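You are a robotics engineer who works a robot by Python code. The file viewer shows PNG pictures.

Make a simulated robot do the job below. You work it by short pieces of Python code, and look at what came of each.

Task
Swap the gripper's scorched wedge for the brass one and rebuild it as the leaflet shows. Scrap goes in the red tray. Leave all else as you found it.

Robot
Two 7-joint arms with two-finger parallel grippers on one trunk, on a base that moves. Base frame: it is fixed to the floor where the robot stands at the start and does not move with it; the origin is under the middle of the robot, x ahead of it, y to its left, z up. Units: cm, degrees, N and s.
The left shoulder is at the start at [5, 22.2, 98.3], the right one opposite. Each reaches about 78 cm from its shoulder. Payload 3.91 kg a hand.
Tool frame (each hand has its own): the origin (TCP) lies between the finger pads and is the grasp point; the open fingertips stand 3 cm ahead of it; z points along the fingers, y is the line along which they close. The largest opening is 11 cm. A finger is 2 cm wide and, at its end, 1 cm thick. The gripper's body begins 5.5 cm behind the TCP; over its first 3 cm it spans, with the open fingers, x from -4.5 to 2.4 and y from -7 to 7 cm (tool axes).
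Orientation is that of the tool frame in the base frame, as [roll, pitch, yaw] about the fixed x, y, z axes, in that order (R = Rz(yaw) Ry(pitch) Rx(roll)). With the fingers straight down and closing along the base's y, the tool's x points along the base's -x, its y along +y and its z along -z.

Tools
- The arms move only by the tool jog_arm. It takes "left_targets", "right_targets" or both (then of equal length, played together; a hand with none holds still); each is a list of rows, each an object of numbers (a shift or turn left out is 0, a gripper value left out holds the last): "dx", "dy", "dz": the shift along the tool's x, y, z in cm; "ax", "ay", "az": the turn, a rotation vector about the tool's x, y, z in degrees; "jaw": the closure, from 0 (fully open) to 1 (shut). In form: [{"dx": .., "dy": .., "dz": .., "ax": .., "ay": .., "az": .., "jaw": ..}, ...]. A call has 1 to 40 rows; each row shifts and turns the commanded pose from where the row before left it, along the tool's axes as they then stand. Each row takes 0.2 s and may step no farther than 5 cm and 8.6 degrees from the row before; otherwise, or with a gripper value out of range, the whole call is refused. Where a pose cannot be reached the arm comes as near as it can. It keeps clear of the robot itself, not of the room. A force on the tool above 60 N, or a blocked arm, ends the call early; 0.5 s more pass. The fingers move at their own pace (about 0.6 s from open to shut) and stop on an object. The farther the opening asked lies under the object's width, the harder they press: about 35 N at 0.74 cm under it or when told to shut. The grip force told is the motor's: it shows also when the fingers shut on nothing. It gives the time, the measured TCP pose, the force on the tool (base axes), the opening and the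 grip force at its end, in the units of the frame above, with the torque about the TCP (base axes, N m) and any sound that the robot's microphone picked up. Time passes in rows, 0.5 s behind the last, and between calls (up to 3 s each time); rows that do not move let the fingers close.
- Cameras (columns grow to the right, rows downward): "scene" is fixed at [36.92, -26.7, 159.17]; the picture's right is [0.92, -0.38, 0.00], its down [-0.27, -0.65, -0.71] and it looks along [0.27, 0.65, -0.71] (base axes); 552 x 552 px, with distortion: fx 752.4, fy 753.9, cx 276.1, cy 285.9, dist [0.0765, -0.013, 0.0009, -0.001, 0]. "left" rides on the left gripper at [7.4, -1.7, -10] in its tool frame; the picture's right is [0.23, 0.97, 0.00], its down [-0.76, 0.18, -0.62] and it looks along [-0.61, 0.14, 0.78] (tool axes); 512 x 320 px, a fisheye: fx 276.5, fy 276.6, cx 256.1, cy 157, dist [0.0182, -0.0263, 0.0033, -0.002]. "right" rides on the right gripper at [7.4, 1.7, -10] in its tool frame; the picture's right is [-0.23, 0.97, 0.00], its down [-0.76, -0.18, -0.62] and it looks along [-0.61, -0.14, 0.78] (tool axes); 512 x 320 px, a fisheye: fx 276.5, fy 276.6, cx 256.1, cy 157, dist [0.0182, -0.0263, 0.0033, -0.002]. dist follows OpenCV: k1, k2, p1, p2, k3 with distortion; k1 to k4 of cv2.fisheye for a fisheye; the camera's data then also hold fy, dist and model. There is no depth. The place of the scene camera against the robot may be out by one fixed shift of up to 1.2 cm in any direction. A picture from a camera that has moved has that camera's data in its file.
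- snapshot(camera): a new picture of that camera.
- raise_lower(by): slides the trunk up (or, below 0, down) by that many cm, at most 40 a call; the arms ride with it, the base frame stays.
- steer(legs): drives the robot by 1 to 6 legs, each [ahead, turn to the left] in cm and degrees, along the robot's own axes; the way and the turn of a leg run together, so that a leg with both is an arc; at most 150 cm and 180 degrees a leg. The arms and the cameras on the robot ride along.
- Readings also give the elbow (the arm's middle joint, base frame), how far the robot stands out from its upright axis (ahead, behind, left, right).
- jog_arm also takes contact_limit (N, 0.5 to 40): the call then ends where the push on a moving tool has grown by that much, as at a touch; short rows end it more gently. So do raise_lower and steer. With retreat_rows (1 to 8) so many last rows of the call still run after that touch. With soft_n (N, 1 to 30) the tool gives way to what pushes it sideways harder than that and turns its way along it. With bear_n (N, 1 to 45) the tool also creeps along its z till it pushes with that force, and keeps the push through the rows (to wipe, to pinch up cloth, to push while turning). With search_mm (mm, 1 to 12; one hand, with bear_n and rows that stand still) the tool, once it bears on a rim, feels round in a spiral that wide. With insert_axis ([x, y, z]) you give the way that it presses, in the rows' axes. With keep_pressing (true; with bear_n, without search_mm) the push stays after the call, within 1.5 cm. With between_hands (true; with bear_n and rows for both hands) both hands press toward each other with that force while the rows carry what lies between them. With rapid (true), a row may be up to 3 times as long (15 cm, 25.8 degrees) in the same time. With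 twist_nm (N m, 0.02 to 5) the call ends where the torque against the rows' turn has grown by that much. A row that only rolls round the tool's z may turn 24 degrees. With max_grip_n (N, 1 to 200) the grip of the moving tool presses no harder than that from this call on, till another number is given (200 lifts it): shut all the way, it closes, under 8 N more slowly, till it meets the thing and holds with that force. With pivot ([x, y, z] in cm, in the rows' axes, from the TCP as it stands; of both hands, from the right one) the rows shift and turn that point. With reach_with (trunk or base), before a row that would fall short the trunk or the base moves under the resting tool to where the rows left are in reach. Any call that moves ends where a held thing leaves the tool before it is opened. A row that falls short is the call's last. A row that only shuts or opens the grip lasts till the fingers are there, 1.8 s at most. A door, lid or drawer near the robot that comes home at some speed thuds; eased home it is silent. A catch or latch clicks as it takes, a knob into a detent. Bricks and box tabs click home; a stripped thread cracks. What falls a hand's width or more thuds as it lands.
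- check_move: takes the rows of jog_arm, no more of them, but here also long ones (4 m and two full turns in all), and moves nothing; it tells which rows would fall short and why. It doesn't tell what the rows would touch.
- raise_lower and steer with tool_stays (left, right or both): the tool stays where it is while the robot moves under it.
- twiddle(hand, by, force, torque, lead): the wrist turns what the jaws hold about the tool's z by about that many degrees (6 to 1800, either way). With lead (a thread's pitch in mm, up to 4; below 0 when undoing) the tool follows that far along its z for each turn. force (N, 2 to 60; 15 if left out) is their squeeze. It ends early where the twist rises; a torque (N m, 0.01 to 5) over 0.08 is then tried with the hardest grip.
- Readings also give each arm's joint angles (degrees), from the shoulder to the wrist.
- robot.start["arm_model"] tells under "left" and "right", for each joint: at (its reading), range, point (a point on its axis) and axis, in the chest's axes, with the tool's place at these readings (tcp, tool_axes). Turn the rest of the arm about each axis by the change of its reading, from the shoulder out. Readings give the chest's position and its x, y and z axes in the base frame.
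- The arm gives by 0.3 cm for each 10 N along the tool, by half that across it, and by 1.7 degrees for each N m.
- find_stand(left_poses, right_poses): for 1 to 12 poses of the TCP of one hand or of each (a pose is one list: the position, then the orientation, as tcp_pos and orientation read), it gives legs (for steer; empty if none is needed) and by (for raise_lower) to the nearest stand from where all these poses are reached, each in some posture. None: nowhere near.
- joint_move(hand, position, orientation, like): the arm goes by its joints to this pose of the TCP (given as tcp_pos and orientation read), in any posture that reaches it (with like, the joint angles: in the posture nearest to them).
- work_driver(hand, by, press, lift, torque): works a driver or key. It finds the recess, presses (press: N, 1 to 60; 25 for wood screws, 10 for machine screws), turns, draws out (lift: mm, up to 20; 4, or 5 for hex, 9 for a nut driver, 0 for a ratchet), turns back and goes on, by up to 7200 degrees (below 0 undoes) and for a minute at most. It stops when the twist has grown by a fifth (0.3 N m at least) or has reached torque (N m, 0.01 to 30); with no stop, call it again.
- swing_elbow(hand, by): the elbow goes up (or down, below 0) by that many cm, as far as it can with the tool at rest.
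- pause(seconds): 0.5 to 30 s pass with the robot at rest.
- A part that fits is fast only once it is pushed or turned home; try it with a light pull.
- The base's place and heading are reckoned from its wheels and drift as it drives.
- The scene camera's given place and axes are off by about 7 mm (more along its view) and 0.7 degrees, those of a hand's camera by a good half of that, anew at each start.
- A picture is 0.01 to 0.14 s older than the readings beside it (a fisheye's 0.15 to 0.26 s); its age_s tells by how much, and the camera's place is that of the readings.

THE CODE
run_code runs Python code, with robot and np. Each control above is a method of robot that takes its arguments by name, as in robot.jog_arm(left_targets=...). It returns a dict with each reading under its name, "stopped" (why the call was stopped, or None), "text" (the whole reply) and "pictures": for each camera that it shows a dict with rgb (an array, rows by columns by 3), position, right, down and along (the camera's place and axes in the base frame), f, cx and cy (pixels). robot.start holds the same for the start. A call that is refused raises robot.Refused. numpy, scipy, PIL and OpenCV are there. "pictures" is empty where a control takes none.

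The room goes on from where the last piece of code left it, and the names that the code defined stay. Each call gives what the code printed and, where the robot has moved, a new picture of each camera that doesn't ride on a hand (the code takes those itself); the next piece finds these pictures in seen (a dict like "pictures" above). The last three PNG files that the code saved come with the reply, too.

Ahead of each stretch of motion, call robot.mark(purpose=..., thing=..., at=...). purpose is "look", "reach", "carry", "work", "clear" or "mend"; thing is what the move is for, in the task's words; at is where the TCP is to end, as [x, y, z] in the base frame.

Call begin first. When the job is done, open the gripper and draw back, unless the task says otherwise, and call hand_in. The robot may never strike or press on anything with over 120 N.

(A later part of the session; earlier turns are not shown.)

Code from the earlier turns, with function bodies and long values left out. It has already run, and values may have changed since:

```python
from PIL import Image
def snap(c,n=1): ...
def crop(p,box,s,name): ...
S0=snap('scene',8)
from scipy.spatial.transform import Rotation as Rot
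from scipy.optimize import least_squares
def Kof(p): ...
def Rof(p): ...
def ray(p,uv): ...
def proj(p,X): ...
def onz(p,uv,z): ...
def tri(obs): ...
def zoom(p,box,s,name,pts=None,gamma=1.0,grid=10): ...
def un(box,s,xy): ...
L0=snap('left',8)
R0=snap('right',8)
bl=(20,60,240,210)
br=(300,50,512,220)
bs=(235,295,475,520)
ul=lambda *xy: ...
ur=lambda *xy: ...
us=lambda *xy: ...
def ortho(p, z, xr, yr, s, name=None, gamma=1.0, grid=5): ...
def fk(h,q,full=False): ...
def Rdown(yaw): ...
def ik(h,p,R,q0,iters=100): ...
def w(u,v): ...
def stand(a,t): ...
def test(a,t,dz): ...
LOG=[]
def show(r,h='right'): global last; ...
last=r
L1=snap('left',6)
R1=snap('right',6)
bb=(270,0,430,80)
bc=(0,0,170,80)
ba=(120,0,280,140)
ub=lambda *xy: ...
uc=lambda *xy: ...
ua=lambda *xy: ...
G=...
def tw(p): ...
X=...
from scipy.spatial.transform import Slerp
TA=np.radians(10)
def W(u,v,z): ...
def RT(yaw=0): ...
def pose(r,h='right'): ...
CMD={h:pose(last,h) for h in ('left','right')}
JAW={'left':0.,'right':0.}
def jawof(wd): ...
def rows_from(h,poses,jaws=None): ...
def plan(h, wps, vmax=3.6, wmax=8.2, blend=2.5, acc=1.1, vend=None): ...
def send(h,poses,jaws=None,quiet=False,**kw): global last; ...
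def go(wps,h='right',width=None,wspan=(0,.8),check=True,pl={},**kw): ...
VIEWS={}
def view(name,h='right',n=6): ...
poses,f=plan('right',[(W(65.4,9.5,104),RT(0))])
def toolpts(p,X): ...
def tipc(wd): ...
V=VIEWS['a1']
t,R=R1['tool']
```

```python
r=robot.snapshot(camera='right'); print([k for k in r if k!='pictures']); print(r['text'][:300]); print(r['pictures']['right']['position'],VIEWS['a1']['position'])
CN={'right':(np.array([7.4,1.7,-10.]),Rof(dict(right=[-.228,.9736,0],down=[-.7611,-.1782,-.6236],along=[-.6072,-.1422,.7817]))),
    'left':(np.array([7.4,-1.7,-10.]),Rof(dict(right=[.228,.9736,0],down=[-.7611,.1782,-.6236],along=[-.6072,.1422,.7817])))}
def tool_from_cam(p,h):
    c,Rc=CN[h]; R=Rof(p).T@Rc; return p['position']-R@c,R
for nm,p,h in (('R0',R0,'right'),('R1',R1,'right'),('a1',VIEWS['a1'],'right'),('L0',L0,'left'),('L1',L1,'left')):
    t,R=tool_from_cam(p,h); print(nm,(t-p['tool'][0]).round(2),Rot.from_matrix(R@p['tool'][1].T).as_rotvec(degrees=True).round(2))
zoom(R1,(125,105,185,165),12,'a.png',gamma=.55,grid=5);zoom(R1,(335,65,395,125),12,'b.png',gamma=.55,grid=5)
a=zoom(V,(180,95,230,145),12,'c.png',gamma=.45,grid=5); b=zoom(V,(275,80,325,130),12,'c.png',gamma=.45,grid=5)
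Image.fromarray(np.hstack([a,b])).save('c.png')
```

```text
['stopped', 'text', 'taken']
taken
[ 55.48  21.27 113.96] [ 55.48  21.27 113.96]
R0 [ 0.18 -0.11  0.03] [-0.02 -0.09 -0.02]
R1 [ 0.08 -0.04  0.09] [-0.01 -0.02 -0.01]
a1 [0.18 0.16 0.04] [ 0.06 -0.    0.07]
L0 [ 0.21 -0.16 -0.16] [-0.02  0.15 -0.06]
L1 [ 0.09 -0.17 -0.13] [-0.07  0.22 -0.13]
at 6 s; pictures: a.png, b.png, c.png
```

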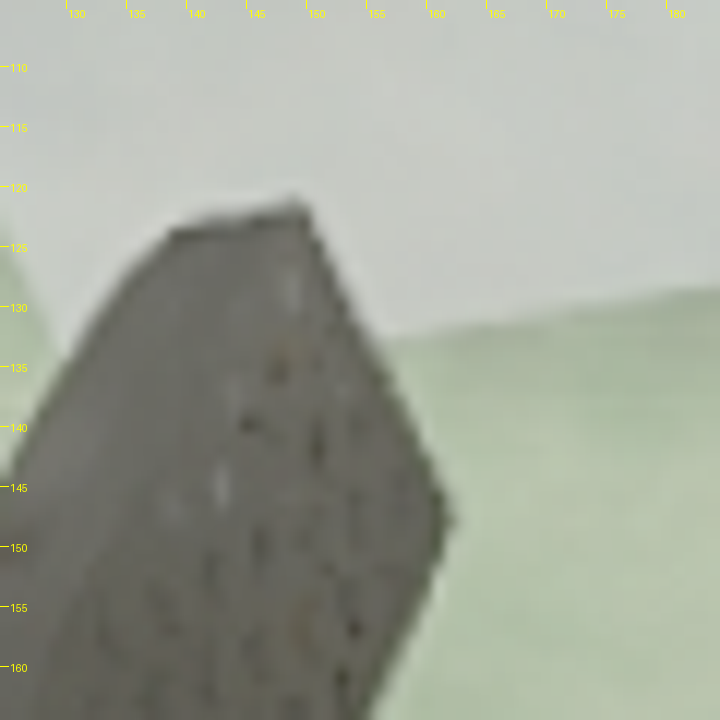

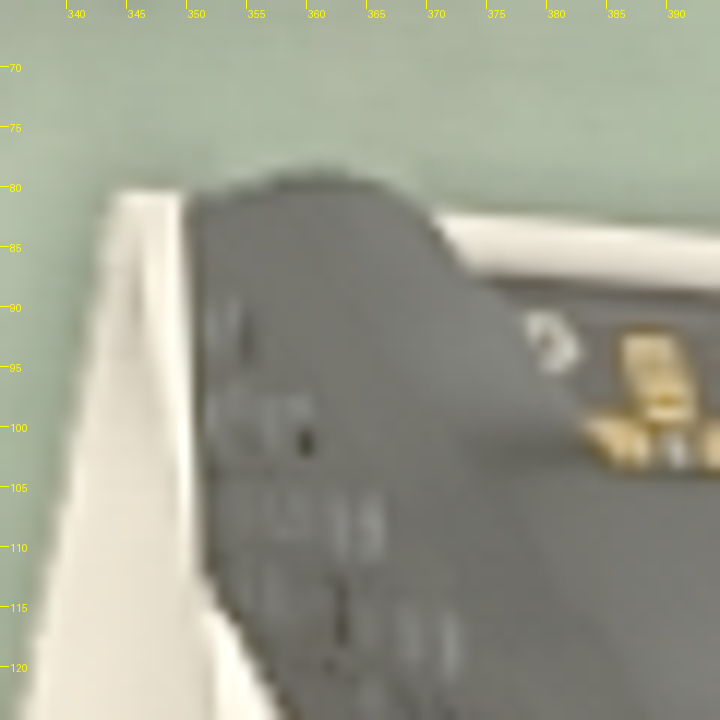

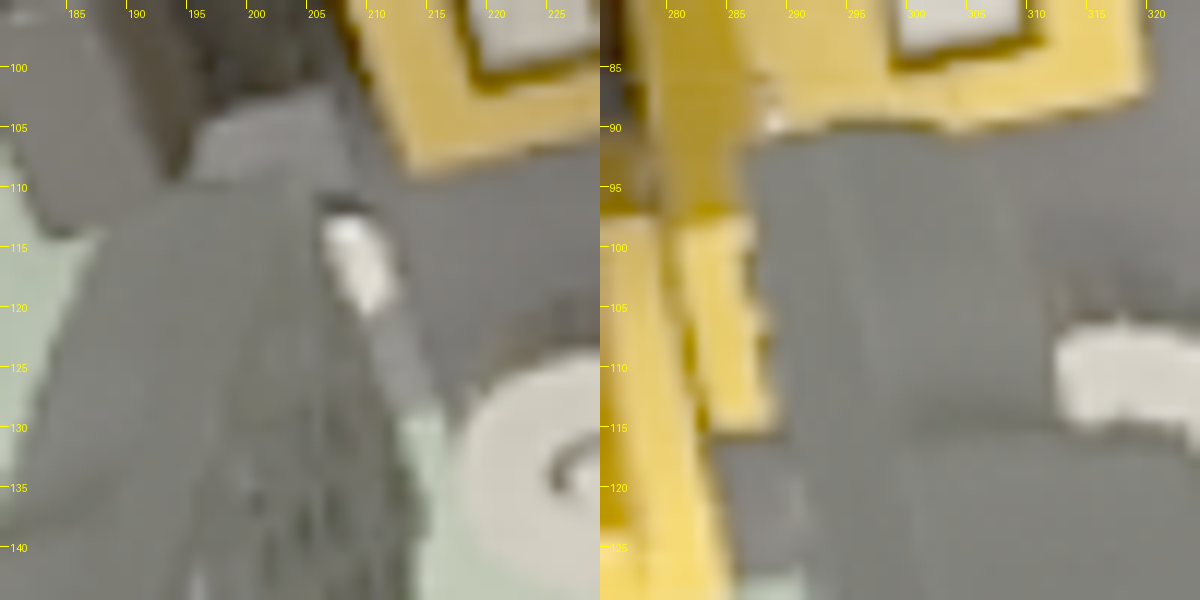

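```python
PR={}   # name -> (prior, sigma)
def par(n,v,s): PR[n]=(v,s)
for h in ('right','left'):
    for i in range(3): par(f'{h}.t{i}',0,.45); par(f'{h}.r{i}',0,.5)
for n,v,s in [('cu',69.4,2),('cv',9.5,2),('yaw',0,3),('na',4.7,1),('nb',4.7,1),('nz',89.3,2),('jo',5.2,1),('ji',1.2,1),('jw',1,1),('jz',89.5,2),('jh',3.8,1),
  ('pu',8.5,1),('pv',11,1),('pz',81.2,2),('fu',-4.7,1),('fv',9,1),('fz',85,2),('hu',6,1),('hv',9,1),('hz',82,2),('po',2,1),('pi',1.3,1),('pw',.7,1),('ptz',94.3,2),
  ('tipz',3,.03),('tipx',1,.05),('lu',1,1),('li',7.5,1),('lo',8.7,1),('lz',89.5,2),('cw',6.3,1),('cz',88,2)]: par(n,v,s)
def asm(x,a,b,z):
    y=np.radians(x['yaw']); return W(x['cu']+a*np.cos(y)-b*np.sin(y),x['cv']+a*np.sin(y)+b*np.cos(y),z)
DIR={'F':(1,0),'N':(-1,0),'L':(0,1),'R':(0,-1)}
def jawp(x,j,r,s,z):
    d=DIR[j]; return asm(x,d[0]*r-d[1]*s,d[1]*r+d[0]*s,z)   # s>0: counter-clockwise side
SG={'F':1,'N':-1,'L':1,'R':-1}
LM={}
for k in ('FL','FR','NL','NR'):
    a,b=SG[k[0]],SG[k[1]]
    LM['nut'+k]=lambda x,a=a,b=b: asm(x,a*x['na'],b*x['nb'],x['nz'])
    LM['plate'+k]=lambda x,a=a,b=b: asm(x,a*x['pu'],b*x['pv'],x['pz'])
    LM['cover'+k]=lambda x,a=a,b=b: asm(x,a*x['cw'],b*x['cw'],x['cz'])
for k in 'LR':
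    b=SG[k]
    LM['fit'+k]=lambda x,b=b: asm(x,x['fu'],b*x['fv'],x['fz'])
    LM['hex'+k]=lambda x,b=b: asm(x,x['hu'],b*x['hv'],x['hz'])
    for a,an in ((1,'F'),(-1,'N')):
        for io in 'io': LM['lug'+k+an+io]=lambda x,a=a,b=b,io=io: asm(x,a*x['lu'],b*x['l'+io],x['lz'])
for j in 'FNLR':
    par('dr'+j,0,.03); par('ds'+j,0,.03)
    LM['hole'+j]=lambda x,j=j: jawp(x,j,x['jh']+x['dr'+j],x['ds'+j],x['jz'])
    for s,sn in ((1,'+'),(-1,'-')):
        for io in 'io':
            LM['jaw'+j+io+sn]=lambda x,j=j,s=s,io=io: jawp(x,j,x['j'+io]+x['dr'+j],s*x['jw']+x['ds'+j],x['jz'])
            LM['post'+j+io+sn]=lambda x,j=j,s=s,io=io: jawp(x,j,x['p'+io]+x['dr'+j],s*x['pw']+x['ds'+j],x['ptz'])
    LM['post'+j]=lambda x,j=j: jawp(x,j,(x['po']+x['pi'])/2+x['dr'+j],x['ds'+j],x['ptz'])
def free(n,u,v,z,zname=None):
    par(n+'.u',u,3); par(n+'.v',v,3)
    if zname is None: par(n+'.z',z,3); zname=n+'.z'
    elif zname not in PR: par(zname,z,3)
    LM[n]=lambda x: W(x[n+'.u'],x[n+'.v'],x[zname])
free('h1',77.5,-19.3,82,'bz'); free('h2',77.5,-26.3,82,'bz'); free('bFL',87.2,-9.4,82.2,'bsz'); free('bFR',87.2,-36,82.2,'bsz'); free('bNL',53.6,-9.8,82.2,'bsz'); free('bNR',53.6,-36,82.2,'bsz')
par('wu',70.2,2);par('wv',-13.3,2);par('wyaw',-12,10);par('wh',1.8,1);par('wz',84.3,2);par('wtz',86,2)
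LM['wtop']=lambda x: W(x['wu'],x['wv'],x['wtz'])
for k in ('FL','FR','NL','NR'):
    def f(x,a=SG[k[0]],b=SG[k[1]]):
        y=np.radians(x['wyaw']); a*=x['wh']; b*=x['wh']; return W(x['wu']+a*np.cos(y)-b*np.sin(y),x['wv']+a*np.sin(y)+b*np.cos(y),x['wz'])
    LM['w'+k]=f
BV={}; OBS=[]; TIP=[]
def addview(n,p,h,st=.07,sr=.1,drift=False):
    if h!='scene':
        t,R=tool_from_cam(p,h); t0,Rr=p['tool']
        base=((t+t0)/2,Rot.from_matrix([R,Rr]).mean().as_matrix())
    else: base=(p['position'],Rof(p).T)
    BV[n]=(p,h,base)
    for i in range(3): par(f'{n}.t{i}',0,st); par(f'{n}.r{i}',0,sr)
def toolof(x,n):
    p,h,(t,R)=BV[n]
    t=t+[x.get(f'{n}.t{i}',0) for i in range(3)]; R=Rot.from_rotvec([x.get(f'{n}.r{i}',0) for i in range(3)],degrees=True).as_matrix()@R
    if n in ('R0','L0'):
        Rz=Rot.from_euler('z',x['dyaw'],degrees=True).as_matrix(); t=Rz@t+[x['dx'],x['dy'],0]; R=Rz@R
    return t,R
par('dyaw',0,.5);par('dx',0,.4);par('dy',0,.4)
def mount(x,h):
    c,Rc=CN[h]; return c+[x[f'{h}.t{i}'] for i in range(3)],Rc@Rot.from_rotvec([x[f'{h}.r{i}'] for i in range(3)],degrees=True).as_matrix()
def camat(x,p,h,t,R):
    q=dict(p)
    if h=='scene': q['position']=t; M=R.T
    else:
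        c,Rc=mount(x,h); q['position']=t+R@c; M=Rc@R.T
    q['right'],q['down'],q['along']=M; q['tool']=(t,R); return q
def cam(n,x=None):
    x=x or X; p,h,_=BV[n]; return camat(x,p,h,*toolof(x,n))
def obs(n,box,s,d,sig=.4):
    for k,xy in d.items(): OBS.append((n,k,un(box,s,xy) if box else np.array(xy,float),sig))
X={}
def solve(verbose=1.2):
    global X,COV
    names=list(PR); p0=np.array([PR[n][0] for n in names],float); sg=np.array([PR[n][1] for n in names],float)
    x0=np.array([X.get(n,PR[n][0]) for n in names],float)
    byv={}
    for o in OBS: byv.setdefault(o[0],[]).append(o)
    def res(v,det=False):
        x=dict(zip(names,v)); out=[(v-p0)/sg]; D=[]; C={}
        for n,os_ in byv.items():
            for o in os_:
                if o[1] not in C: C[o[1]]=LM[o[1]](x)
            e=proj(cam(n,x),[C[o[1]] for o in os_])-np.array([o[2] for o in os_])
            out.append((e/np.array([o[3] for o in os_])[:,None]).ravel()); D+=[(n,o[1],ee.round(1)) for o,ee in zip(os_,e)]
        for h,wd,sx,sy,uv,s_ in TIP:
            q=camat(x,R1 if h=='right' else L1,h,np.zeros(3),np.eye(3)); e=proj(q,[[sx*x['tipx'],sy*wd/2,x['tipz']]])[0]-uv
            out.append(e/s_); D.append((h,'tip%g %d %d'%(wd,sx,sy),e.round(1)))
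        for f in EXTRA: out.append(np.atleast_1d(f(x)))
        return D if det else np.concatenate(out)
    s=least_squares(res,x0,loss='soft_l1',f_scale=2.5,x_scale=sg,max_nfev=25)
    X=dict(zip(names,s.x)); COV=dict(zip(names,np.sqrt(np.diag(np.linalg.inv(s.jac.T@s.jac)))))
    D=res(s.x,True); print('rms px',np.sqrt(np.mean([d[2]**2 for d in D])).round(2),'big:',[(a,b,c.tolist()) for a,b,c in D if np.abs(c).max()>verbose])
EXTRA=[]
def rep(*pre): print(' '.join('%s=%.2f(%.2f)'%(n,X[n],COV[n]) for n in X if (n.startswith(pre) if pre else '.' not in n or n.startswith(('right','left')))))
addview('S0',S0,'scene',1.2,.8)
addview('R0',R0,'right'); addview('R1',R1,'right'); addview('L0',L0,'left'); addview('L1',L1,'left'); addview('a1',VIEWS['a1'],'right')
obs('a1',(150,0,370,150),6,{'nutNR':(310,312),'nutNL':(928,173),'nutFR':(479,808),'hexL':(1137,546),'fitL':(1126,101),'fitR':(143,322),'plateNR':(28,128),'plateFL':(1241,611),
 'jawNo+':(523,220),'jawNo-':(686,186),'jawLo+':(1005,391),'jawLo-':(1025,524),'jawLi+':(756,436),'jawRo-':(342,535),'jawRo+':(390,657),'jawFo+':(817,782),
 'holeN':(624,290),'holeL':(927.5,474.5),'holeR':(446,572),'postFi-':(659,768),'postFi+':(769,747),'postFo-':(668,811),'postNi+':(609,587),'postNi-':(728,564),'lugLNi':(1137,375),'lugLNo':(1207,361),'lugLFi':(1147,492),'lugRNo':(157,590),'lugRFo':(203,690),'coverNL':(999,37)})
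obs('a1',(50,90,170,215),8,{'h1':(415,543),'h2':(193,597),'bFR':(162,937),'wtop':(377,284),'wNR':(304,137),'wNL':(487,137),'wFL':(533,324)})
obs('R1',bb,8,{'nutFR':(489,419),'nutFL':(952,391),'holeF':(730,366),'holeR':(520,176),'hexR':(225,391),'postF':(826,329),'postN':(822,116),'plateFR':(122,492),'jawFo-':(676,441),'jawFo+':(797,433),'jawRo+':(450,245),'jawRo-':(441,116),'jawLo+':(991,95),'jawLo-':(996,221),'lugLFo':(1143,212),'lugLNo':(1140,98),'lugRFo':(267,252),'lugRNo':(255,134),'coverFL':(1057,419)})
obs('R1',ba,7,{'h1':(506,543),'h2':(265,594),'bFL':(938,803),'wtop':(639,274),'wNR':(578,173),'wNL':(738,186),'wFL':(724,341),'wFR':(565,322)})
obs('R0',br,6,{'nutNL':(1015,550),'fitL':(1046,437),'plateNL':(1037,253),'holeN':(884,621),'holeL':(984,680),'bNL':(128,350),'postN':(1000,815)},.5)
obs('L0',bl,6,{'nutNL':(791,534),'fitL':(994,454),'plateNL':(1108,245),'plateNR':(362,255),'plateFL':(1138,716),'holeL':(792,686),'hexL':(1049,672),'bNL':(92,67),'coverNL':(870,437),'wtop':(112,592)},.6)
obs('L1',bc,8,{'nutFR':(420,184),'nutFL':(792,222),'holeF':(591,168),'postF':(458,120),'hexL':(1114,219),'bFL':(200,547),'jawFo-':(537,228),'jawFo+':(637,240)},.6)
obs('S0',bs,5,{'nutNL':(309,306),'nutNR':(551,589),'nutFR':(881,400),'nutFL':(628,141),'fitL':(223,296),'fitR':(665,823),'hexR':(998,686),'plateNL':(48,400),'plateNR':(580,1078),'plateFR':(1137,728),'holeN':(454,418),'holeR':(701,460),'postF':(671,180),'postN':(542,248),'postR':(657,262),'postL':(557,165),'jawNo+':(440,486),'jawNo-':(376,414),'jawRo-':(702,527),'jawRo+':(780,481),'jawFo-':(803,279),'coverNR':(533,719),'coverFR':(974,461)},.5)
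obs('S0',(440,480,552,552),8,{'wtop':(430,395),'wNL':(208,362),'wFL':(464,288),'wFR':(609,551)},.5)
TIP+=[('right',11,1,-1,un((125,105),12,(303,199)),.5),('right',11,-1,-1,un((125,105),12,(455,520)),.8),('right',11,1,1,un((335,65),12,(184,199)),.5),('right',11,-1,1,un((335,65),12,(200,575)),.8),
 ('right',4.19,1,-1,un((180,95),12,(305,168)),1),('right',4.19,-1,-1,un((180,95),12,(431,505)),1),('right',4.19,1,1,un((275,80),12,(138,150)),1)]
import time; t0=time.time(); solve(); rep(); print(time.time()-t0)
```

```text
rms px 0.78 big: [('R1', 'coverFL', [-8.3, 2.4]), ('R0', 'postN', [-6.4, -3.0]), ('right', 'tip4.19 1 1', [-1.4, -0.1])]
right.t0=-0.33(0.05) right.r0=-0.17(0.11) right.t1=0.32(0.04) right.r1=0.06(0.15) right.t2=0.29(0.05) right.r2=0.62(0.15) left.t0=-0.16(0.21) left.r0=0.39(0.22) left.t1=0.21(0.23) left.r1=0.00(0.25) left.t2=-0.29(0.20) left.r2=0.02(0.25) cu=69.48(0.09) cv=9.75(0.07) yaw=0.62(0.17) na=4.80(0.03) nb=4.81(0.03) nz=88.84(0.16) jo=5.42(0.03) ji=1.43(0.04) jw=1.21(0.01) jz=89.10(0.16) jh=4.00(0.03) pu=8.39(0.05) pv=11.43(0.06) pz=80.70(0.19) fu=-4.52(0.04) fv=9.00(0.05) fz=84.70(0.18) hu=6.03(0.07) hv=8.99(0.06) hz=81.31(0.22) po=2.18(0.04) pi=1.45(0.03) pw=0.80(0.02) ptz=93.97(0.14) tipz=3.00(0.03) tipx=0.95(0.02) lu=1.07(0.02) li=7.56(0.05) lo=8.79(0.04) lz=89.04(0.16) cw=6.47(0.04) cz=87.20(0.17) drF=0.02(0.02) dsF=0.00(0.02) drN=-0.01(0.02) dsN=-0.01(0.02) drL=-0.00(0.02) dsL=0.00(0.02) drR=-0.01(0.02) dsR=0.04(0.02) bz=82.17(0.25) bsz=82.18(0.25) wu=70.60(0.11) wv=-13.06(0.11) wyaw=-16.42(0.48) wh=1.88(0.02) wz=83.92(0.18) wtz=85.60(0.18) dyaw=0.27(0.21) dx=-0.05(0.18) dy=-0.10(0.24)
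8.34653615951538
at 6 s; pictures: none, as the robot has not moved
```

```python
def offs(n):
    t,R=toolof(X,n); c=BV[n][0]['cmd']; return t-c[0],Rot.from_matrix(R@c[1].T).as_rotvec(degrees=True)
print(offs('a1'))
# re-zero the dead-reckoned command on the fitted pose, once
CMD['right']=toolof(X,'a1'); VIEWS['a1']['cmd']=CMD['right']
AY=X['yaw']
gN=jawp(X,'N',4.0,0,90.75)
robot.mark(purpose='reach',thing='near jaw of the gripper',at=gN.round(1).tolist())
go([(gN+[0,0,6],RT(AY)),(gN,RT(AY))],width=3.6,wspan=(0,.5),pl=dict(vmax=3,acc=.9))
V=view('gN0'); zoom(V,(0,0,512,320),2,'r.png',grid=50)
q=camat(X,V,'right',*V['cmd'])
zoom(V,(120,30,400,230),5,'a.png',gamma=.7,pts=proj(q,[LM[k](X) for k in LM if k.startswith(('nut','hole','jaw','post'))]))
```

```text
(array([ 0.25358769,  0.05864931, -0.01615725]), array([-0.01790007, -0.12208222, -0.14285223]))
check: every row is in reach
t 8.4 stopped None | right [62.56, 20.89, 90.61] [-179.8, -0.2, -169.3] F [0.3, 0.9, 0.0] T [0.0, -0.04, 0.01] w 3.61 g 0.0 q [111.2, -2.8, -108.4, 87.5, -66.7, 73.0, -93.3]
    right joints allow a turn about the tool's z of: [210.0, -80.0]
    at(uvz) [65.24  9.71 90.61] read-cmd [-0.24  0.   -0.14] [-0.23  0.16  0.08]
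at 8 s; pictures: scene, r.png, a.png
```

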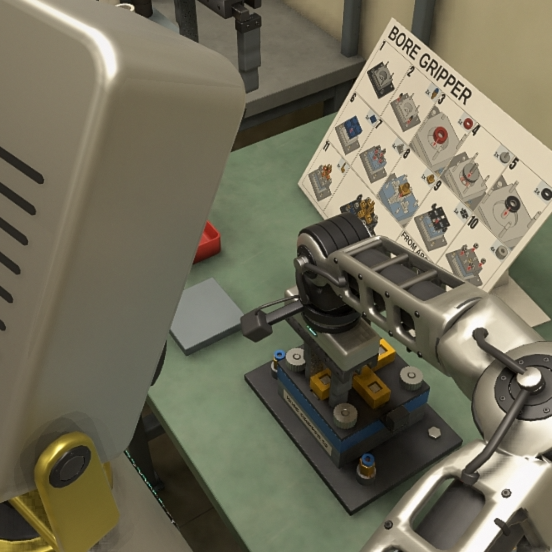

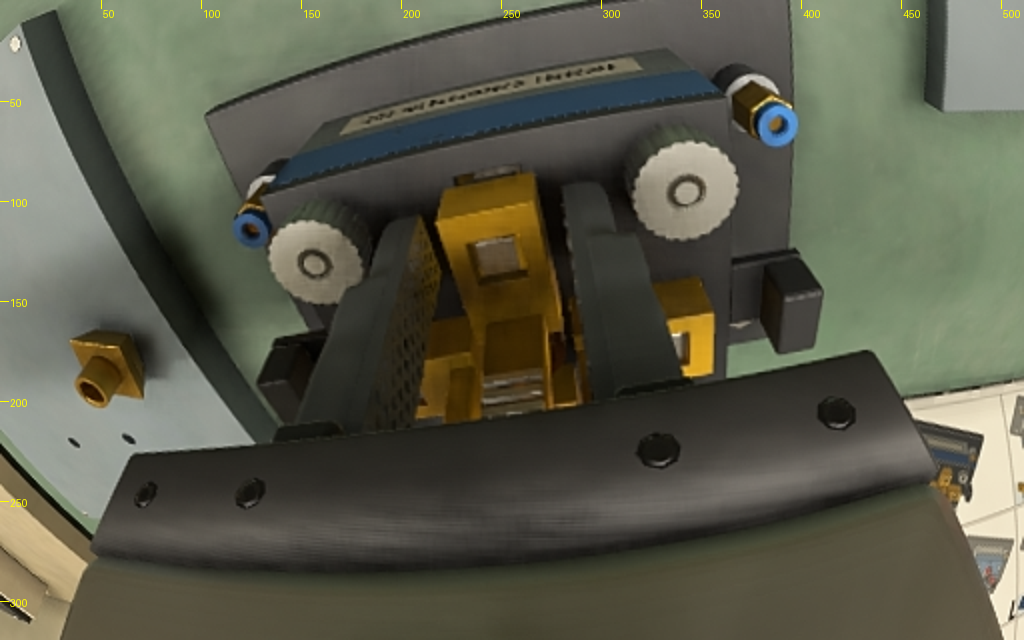

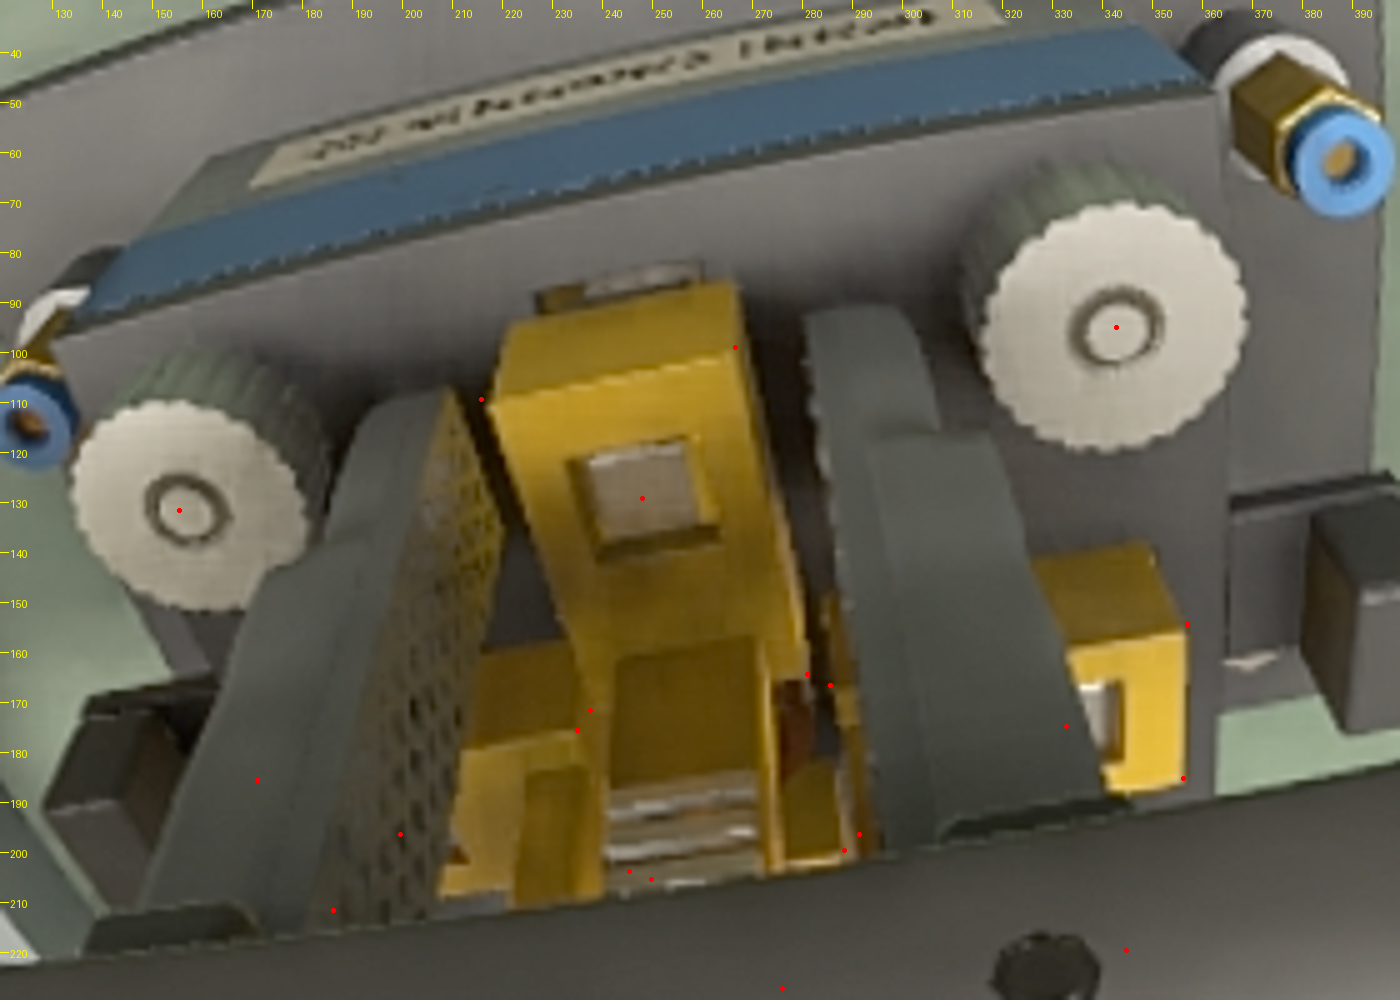

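```python
def grip(wd,h='right',**kw): return send(h,[CMD[h]],[jawof(wd)],**kw)
def line(d,step,h='right',jaw=None,**kw):
    p,R=CMD[h]; d=np.array(d,float); n=int(np.ceil(np.linalg.norm(d)/step-1e-6))
    return send(h,[(p+d*(i+1)/n,R) for i in range(n)],None if jaw is None else [jaw]*n,**kw)
GR={'N':CMD['right']}
robot.mark(purpose='work',thing='near jaw of the gripper',at=(gN+[0,0,2.6]).round(1).tolist())
grip(1.6)
V=view('gN1')
line([0,0,2.6],.5,contact_limit=25)
V2=view('gN2')
a=zoom(V,(150,60,350,220),4,'a.png',gamma=.7); b=zoom(V2,(150,60,350,220),4,'a.png',gamma=.7); Image.fromarray(np.hstack([a,b])).save('a.png')
crop(snap('scene',3),(235,295,475,520),4,'s.png')
```

```text
t 9.0 stopped None | right [62.77, 20.9, 90.62] [-179.9, -0.2, -169.3] F [-0.2, 0.7, 0.8] T [-0.01, 0.01, -0.01] w 2.38 g 25.6 q [111.2, -2.8, -108.4, 87.4, -66.7, 73.0, -93.4]
    right joints allow a turn about the tool's z of: [210.0, -80.0]
    at(uvz) [65.45  9.68 90.62] read-cmd [-0.03 -0.03 -0.13] [-0.14  0.18  0.08]
t 10.6 stopped None | right [62.65, 20.68, 93.32] [-179.8, -0.2, -169.3] F [0.0, 0.3, -1.0] T [-0.01, 0.02, 0.0] w 2.37 g 34.4 q [113.4, -1.9, -106.1, 87.3, -64.9, 75.8, -93.9]
    right joints allow a turn about the tool's z of: [220.0, -80.0]
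    at(uvz) [65.29  9.49 93.32] read-cmd [-0.19 -0.22 -0.03] [-0.23  0.16  0.08]
at 11 s; pictures: scene, a.png, s.png
```

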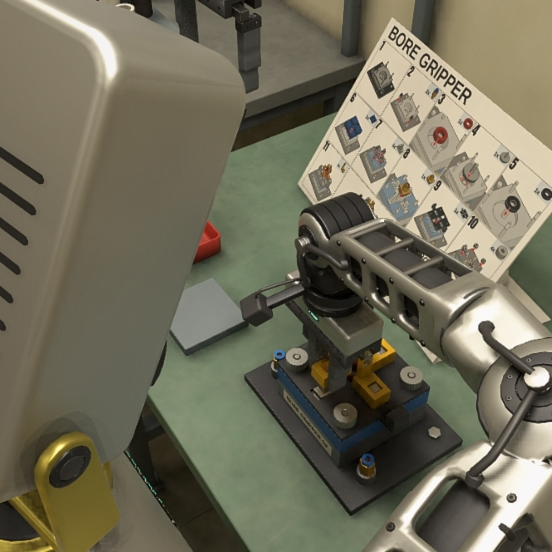

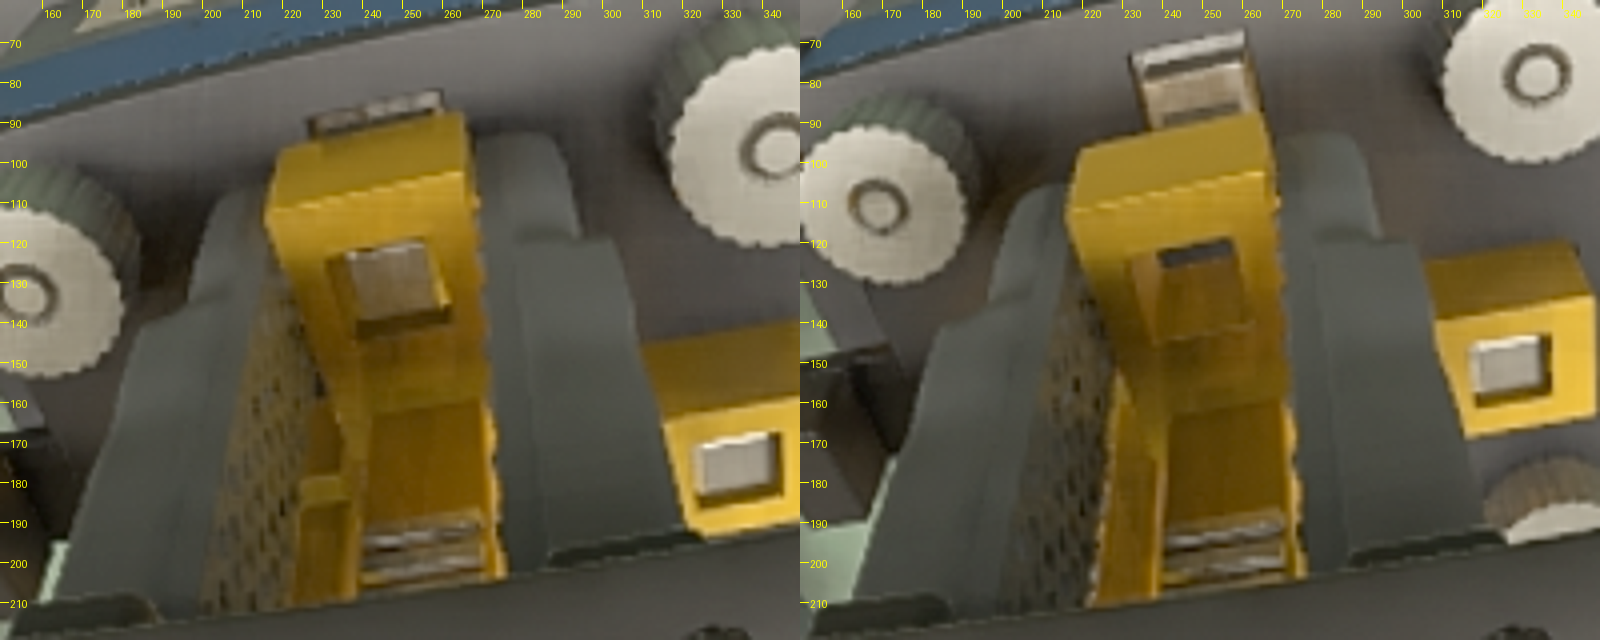

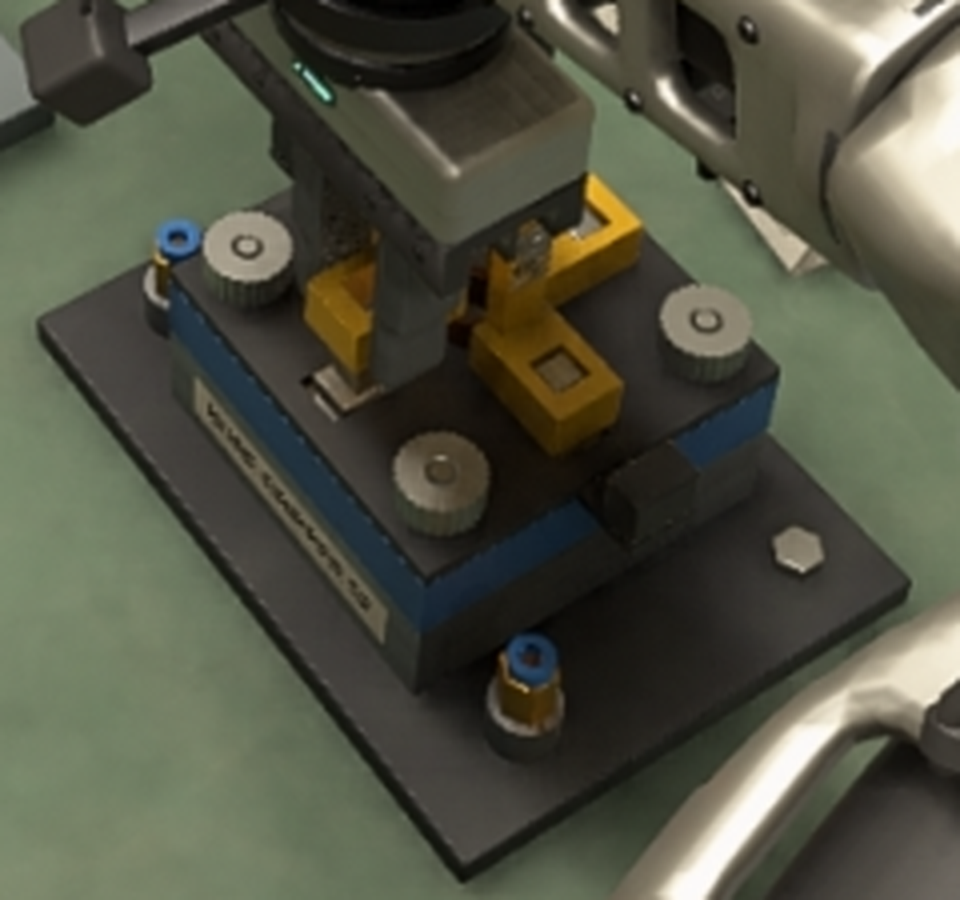

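```python
SPOT={'N':(61.0,-13.5),'F':(62.2,-20.0),'R':(61.5,-28.0),'L':(61.5,-32.6)}
u,v=SPOT['N']
robot.mark(purpose='carry',thing='near jaw of the gripper',at=W(u,v,85.6).round(1).tolist())
go([(W(64.3,9.0,95.5),RT(AY)),(W(u,v,94),RT(AY)),(W(u,v,86.4),RT(AY))],pl=dict(blend=4))
V=view('pN0')
r=line([0,0,-1.4],.15,contact_limit=3)
print(r['text'])
V=view('pN1'); zoom(V,(0,0,512,320),2,'r.png',grid=50)
```

```text
check: every row is in reach
t 13.6 stopped None | right [62.37, -2.85, 86.39] [-179.9, -0.2, -169.3] F [0.0, -0.6, -2.2] T [0.01, 0.01, -0.03] w 2.37 g 34.5 q [114.8, 41.7, -120.8, 130.7, -84.2, 68.1, -93.7]
    right joints allow a turn about the tool's z of: [270.0, -80.0]
    at(uvz) [ 60.93 -13.64  86.39] read-cmd [-0.07 -0.14 -0.01] [-0.14  0.18  0.08]
t 15.7 stopped stopped in row 8 (right hand): the force on the tool changed by as much as was asked; the commanded pose now lies on the row's line, as far along as the tool got | right [62.12, -2.88, 85.61] [-179.9, -0.2, -169.3] F [-0.4, 0.4, 0.3] T [0.06, 0.02, 0.0] w 2.37 g 34.8 q [113.7, 41.6, -121.4, 130.8, -85.8, 67.5, -93.0]
    right joints allow a turn about the tool's z of: [270.0, -80.0] / stopped in row 8 (right hand): the force on the tool changed by as much as was asked; the commanded pose now lies on the row's line, as far along as the tool got
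    at(uvz) [ 60.68 -13.62  85.61] read-cmd [0. 0. 0.] [-0.14  0.18  0.08]
t: 15.7
left_tcp_pos: [60.98, 48.9, 117.89]
left_orientation: [180.0, 0.1, -165.7]
left_contact_force: [0.1, -0.2, -0.7]
left_wrist_torque: [0.01, 0.0, 0.02]
left_grip_width: 10.99
left_grasp_force: 0.0
left_joint angles: [-25.6, 138.1, 41.1, 70.2, 129.5, -107.0, 14.2]
left_elbow: [33.9, 47.11, 126.84]
right_tcp_pos: [62.12, -2.88, 85.61]
right_orientation: [-179.9, -0.2, -169.3]
right_contact_force: [-0.4, 0.4, 0.3]
right_wrist_torque: [0.06, 0.02, 0.0]
right_grip_width: 2.37
right_grasp_force: 34.8
right_joint angles: [113.7, 41.6, -121.4, 130.8, -85.8, 67.5, -93.0]
right_elbow: [63.7, -29.25, 115.55]
right joints allow a turn about the tool's z of: [270.0, -80.0]
trunk travel left (down, up): [-31.3, 16.9]
robot x, y, heading: [27.88, 3.65, 14.1]
stands out: [47.6, 29.3, 48.3, 47.7]
chest position: [27.9, 3.45, 107.07]
chest axes: [[0.9699, 0.2435, 0.0], [-0.2435, 0.9699, 0.0], [0.0, 0.0, 1.0]]
stopped in row 8 (right hand): the force on the tool changed by as much as was asked; the commanded pose now lies on the row's line, as far along as the tool got
at 16 s; pictures: scene, r.png
```

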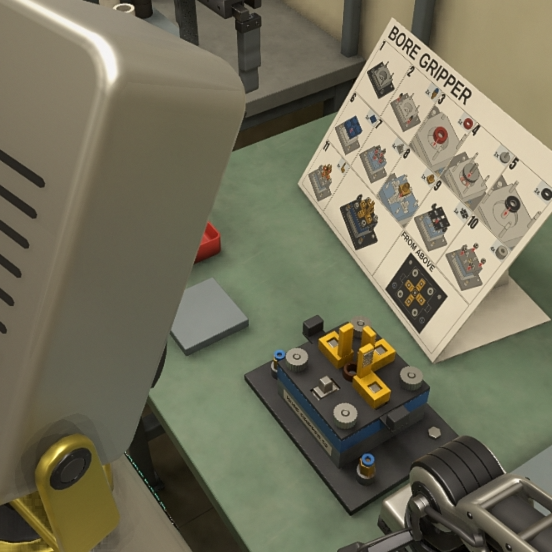

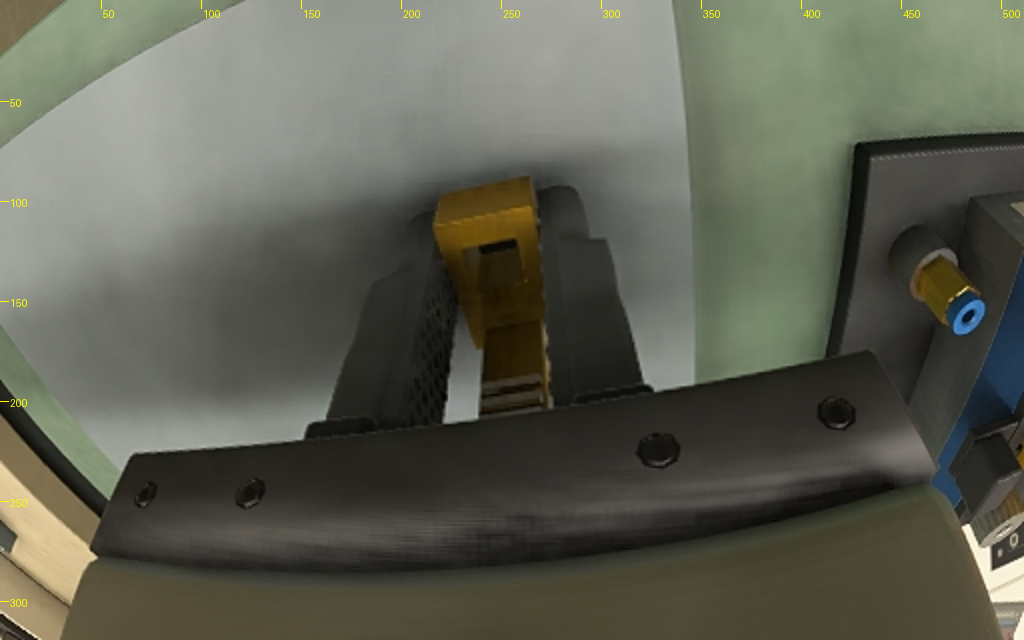

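```python
def send(h,poses,jaws=None,**kw):
    global last
    rows=rows_from(h,poses,jaws); p0=CMD[h][0]
    r=robot.jog_arm(**{h+'_targets':rows},**kw); last=r; p,R=pose(r,h)
    if 'search_mm' in kw or 'soft_n' in kw: CMD[h]=(p-RO[h],poses[-1][1])
    elif 'bear_n' in kw: CMD[h]=(np.r_[poses[-1][0][:2],p[2]-RO[h][2]],poses[-1][1])
    elif r['stopped']:
        d=poses[-1][0]-p0; n=np.linalg.norm(d)
        if n>1e-6 and "row's line" in r['stopped']: d/=n; CMD[h]=(p0+d*((p-RO[h]-p0)@d),poses[-1][1])
        else: CMD[h]=(p-RO[h],R)
    else: CMD[h]=(np.array(poses[-1][0]),poses[-1][1])
    if jaws is not None:
        js=[j for j in jaws if j is not None]
        if js: JAW[h]=js[-1]
    LOG.append(r['text'])
    known=('t:','left_','right_','trunk travel','robot x','stands out','chest ','right joints allow','left joints allow')
    ex=[l for l in r['text'].split('\n') if not l.startswith(known)]
    print('t',r['t'],'cmd',tw(CMD[h][0]),'rd-cmd',(tw(p)-tw(CMD[h][0])).round(2),Rot.from_matrix(R@CMD[h][1].T).as_rotvec(degrees=True).round(1),'F',r[h+'_contact_force'],'T',r[h+'_wrist_torque'],'w',r[h+'_grip_width'],'g',r[h+'_grasp_force'],'q',np.round(r[h+'_joint angles']).astype(int).tolist(),' / '.join(ex))
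    return r
RO={'right':np.array([-.1,-.08,-.07]),'left':np.zeros(3)}
def go(wps,h='right',width=None,wspan=(0,.8),pl={},**kw):
    poses,f=plan(h,wps,**pl); jaws=None
    if width is not None:
        j0,j1=JAW[h],jawof(width); jaws=[j0+(j1-j0)*float(np.clip((x-wspan[0])/(wspan[1]-wspan[0]),0,1)) for x in f]
    c=robot.check_move(**{h+'_targets':rows_from(h,poses,jaws)})
    if 'every row is in reach' not in c['text']: raise RuntimeError(c['text'])
    return send(h,poses,jaws,**kw)
def up(p,z): return np.array([p[0],p[1],z])
CMD['right']=(W(61,-13.5,85.66),RT(AY))
PUT={'N':CMD['right']}
robot.mark(purpose='clear',thing='near jaw of the gripper',at=W(61,-13.5,94).round(1).tolist())
grip(3.6)
V=view('pN2')
gF=jawp(X,'F',4.0,0,90.75)
robot.mark(purpose='reach',thing='far jaw of the gripper',at=gF.round(1).tolist())
go([(W(61,-13.5,96),RT(AY)),(up(gF,99),RT(AY)),(gF,RT(AY))],pl=dict(blend=3.5))
V=view('gF0')
def over(V,pre,box=(120,30,400,230),s=5,name='a.png',gamma=.7,extra=[]):
    q=camat(X,V,'right',*V['cmd']); return zoom(V,box,s,name,gamma=gamma,pts=proj(q,[LM[k](X) for k in LM if k.startswith(pre)]+extra))
over(V,('nut','holeF','holeL','holeR','jawF','jawL','jawR','post','fit'),box=(100,0,400,230),s=4)
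zoom(VIEWS['pN2'],(150,60,350,220),4,'b.png',gamma=.7)
```

```text
t 16.2 cmd [ 61.   -13.5   85.66] rd-cmd [-0.32 -0.12 -0.05] [-0.1  0.2  0.1] F [-0.3, -0.2, 0.9] T [0.01, -0.01, -0.01] w 3.58 g 0.1 q [114, 42, -121, 131, -86, 67, -93] 
t 20.0 cmd [73.48  9.79 90.75] rd-cmd [-0.35  0.06  0.07] [-0.1  0.2  0.1] F [-0.5, -0.1, -0.3] T [-0.02, 0.01, -0.02] w 3.58 g 0.1 q [107, -6, -110, 67, -65, 78, -109]
at 20 s; pictures: scene, a.png, b.png
```

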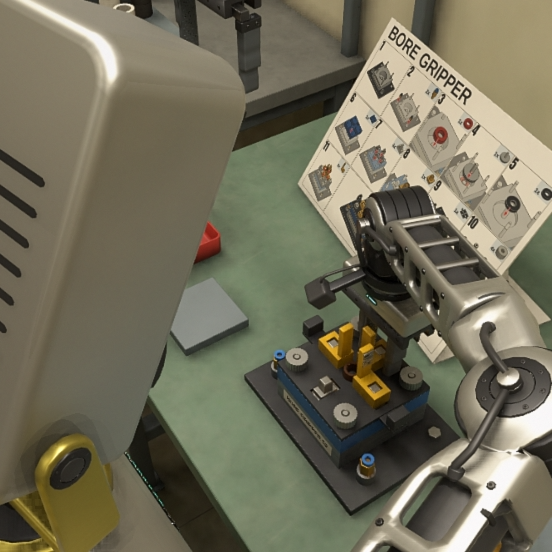

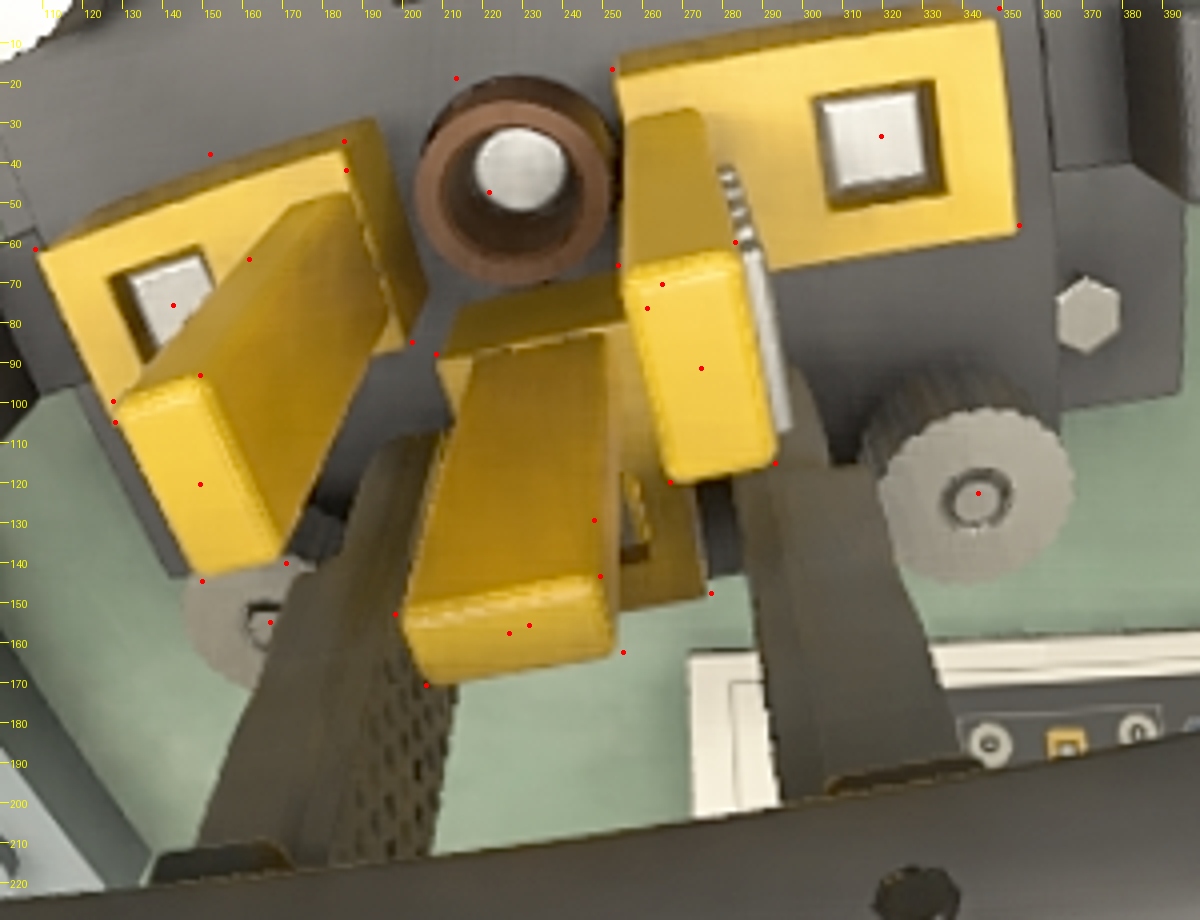

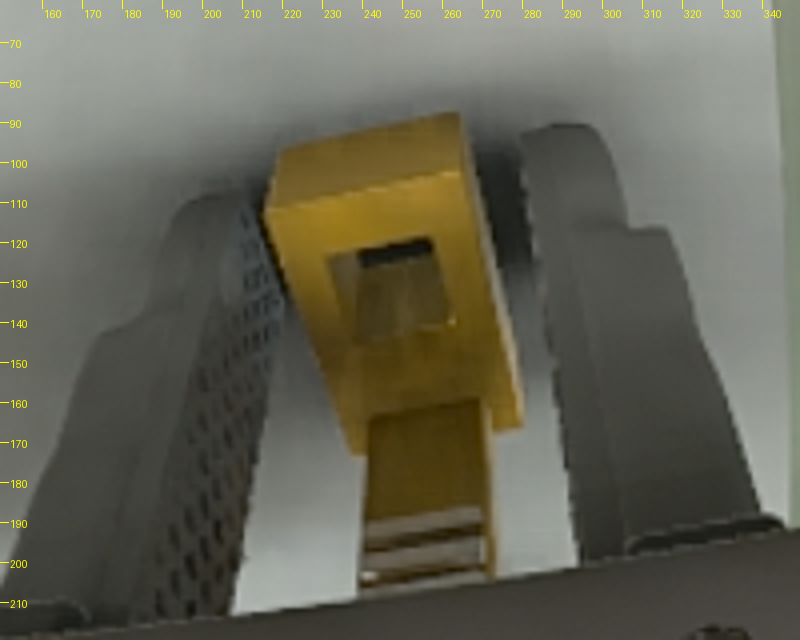

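```python
GR['F']=CMD['right']
robot.mark(purpose='work',thing='far jaw of the gripper',at=(gF+[0,0,2.4]).round(1).tolist())
grip(1.6); view('gF1')
r=line([0,0,2.4],.5,contact_limit=25)
assert not r['stopped'] and r['right_grip_width']>2.2
view('gF2')
u,v=SPOT['F']
robot.mark(purpose='carry',thing='far jaw of the gripper',at=W(u,v,85.66).round(1).tolist())
go([(W(74.6,9.3,95.2),RT(AY)),(W(74.4,2,95.5),RT(AY)),(W(u,v,94.5),RT(AY)),(W(u,v,85.64),RT(AY))],pl=dict(blend=3.5))
PUT['F']=CMD['right']
V=view('pF1')
a=zoom(VIEWS['gF2'],(150,60,350,220),4,'a.png',gamma=.7); b=zoom(V,(150,60,350,220),4,'a.png',gamma=.7); Image.fromarray(np.hstack([a,b])).save('a.png')
```

```text
t 20.8 cmd [73.48  9.79 90.75] rd-cmd [-0.34  0.05  0.06] [-0.1  0.2  0.1] F [0.3, -0.2, 0.0] T [0.0, 0.01, 0.04] w 2.37 g 34.5 q [107, -6, -110, 67, -65, 78, -109] 
t 22.3 cmd [73.48  9.79 93.15] rd-cmd [-0.38  0.01 -0.17] [-0.1  0.2  0.1] F [-1.0, 0.7, -2.2] T [0.01, 0.01, 0.0] w 2.37 g 35.3 q [109, -5, -108, 67, -64, 80, -110] 
t 25.8 cmd [ 62.2  -20.    85.64] rd-cmd [-0.26  0.02 -0.05] [-0.2  0.3  0.1] F [-0.1, -1.7, 5.5] T [-0.05, 0.17, 0.01] w 2.37 g 34.9 q [115, 57, -124, 131, -88, 72, -106]
at 26 s; pictures: scene, a.png
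```

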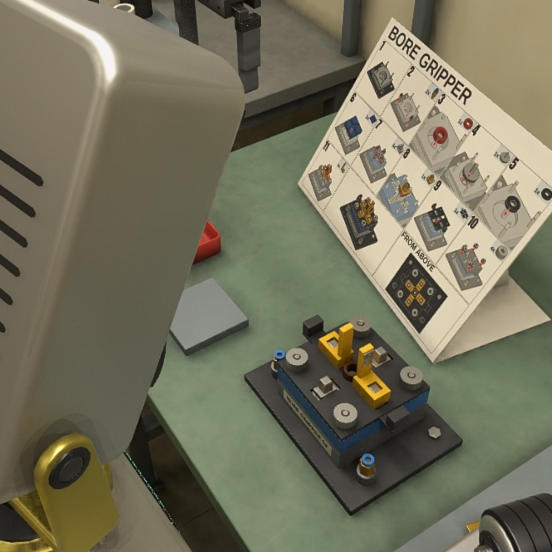

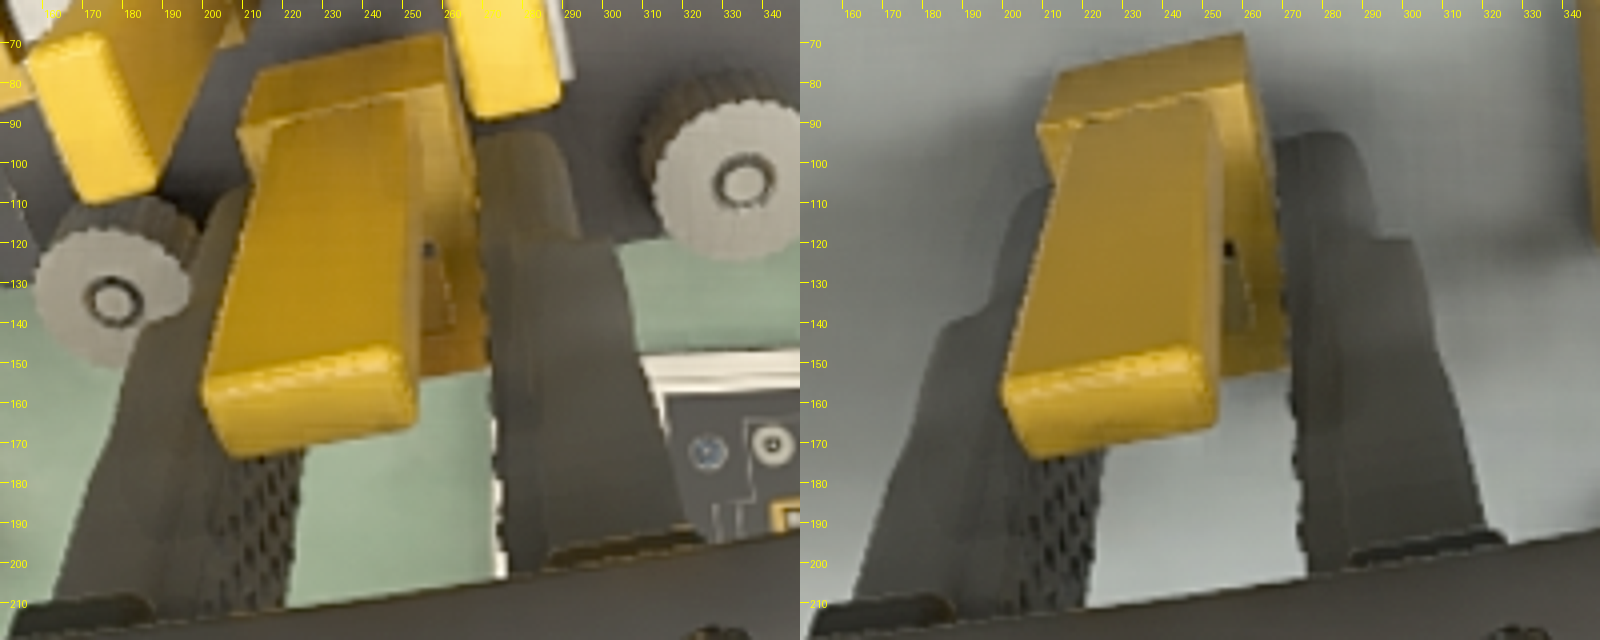

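```python
RO['right']=np.array([-.27,-.06,-.06])
robot.mark(purpose='clear',thing='far jaw of the gripper',at=W(62.2,-20,94).round(1).tolist())
grip(3.6); view('pF2')
gR=jawp(X,'R',4.0,0,90.75)
robot.mark(purpose='reach',thing='right jaw of the gripper',at=gR.round(1).tolist())
go([(W(62.2,-20,95.5),RT(AY)),(up(gR,98.5),RT(AY-90)),(gR,RT(AY-90))],pl=dict(blend=2.5))
V=view('gR0')
over(V,('nut','holeL','holeR','jawL','jawR','postL','postR','fit','lug','hex'),box=(60,0,460,230),s=3)
```

```text
t 27.2 cmd [ 62.2  -20.    85.64] rd-cmd [-0.26  0.02 -0.05] [-0.1  0.2  0.1] F [0.5, -0.5, 0.7] T [0.03, 0.01, -0.01] w 3.56 g 0.0 q [115, 57, -124, 132, -88, 72, -106] 
t 31.6 cmd [69.53  5.75 90.75] rd-cmd [-0.19  0.03  0.  ] [-0.   0.2 -0.2] F [0.4, -0.2, 0.5] T [-0.01, 0.01, 0.01] w 3.56 g 0.0 q [118, 0, -119, 87, -57, 66, -15]
at 32 s; pictures: scene, a.png
```

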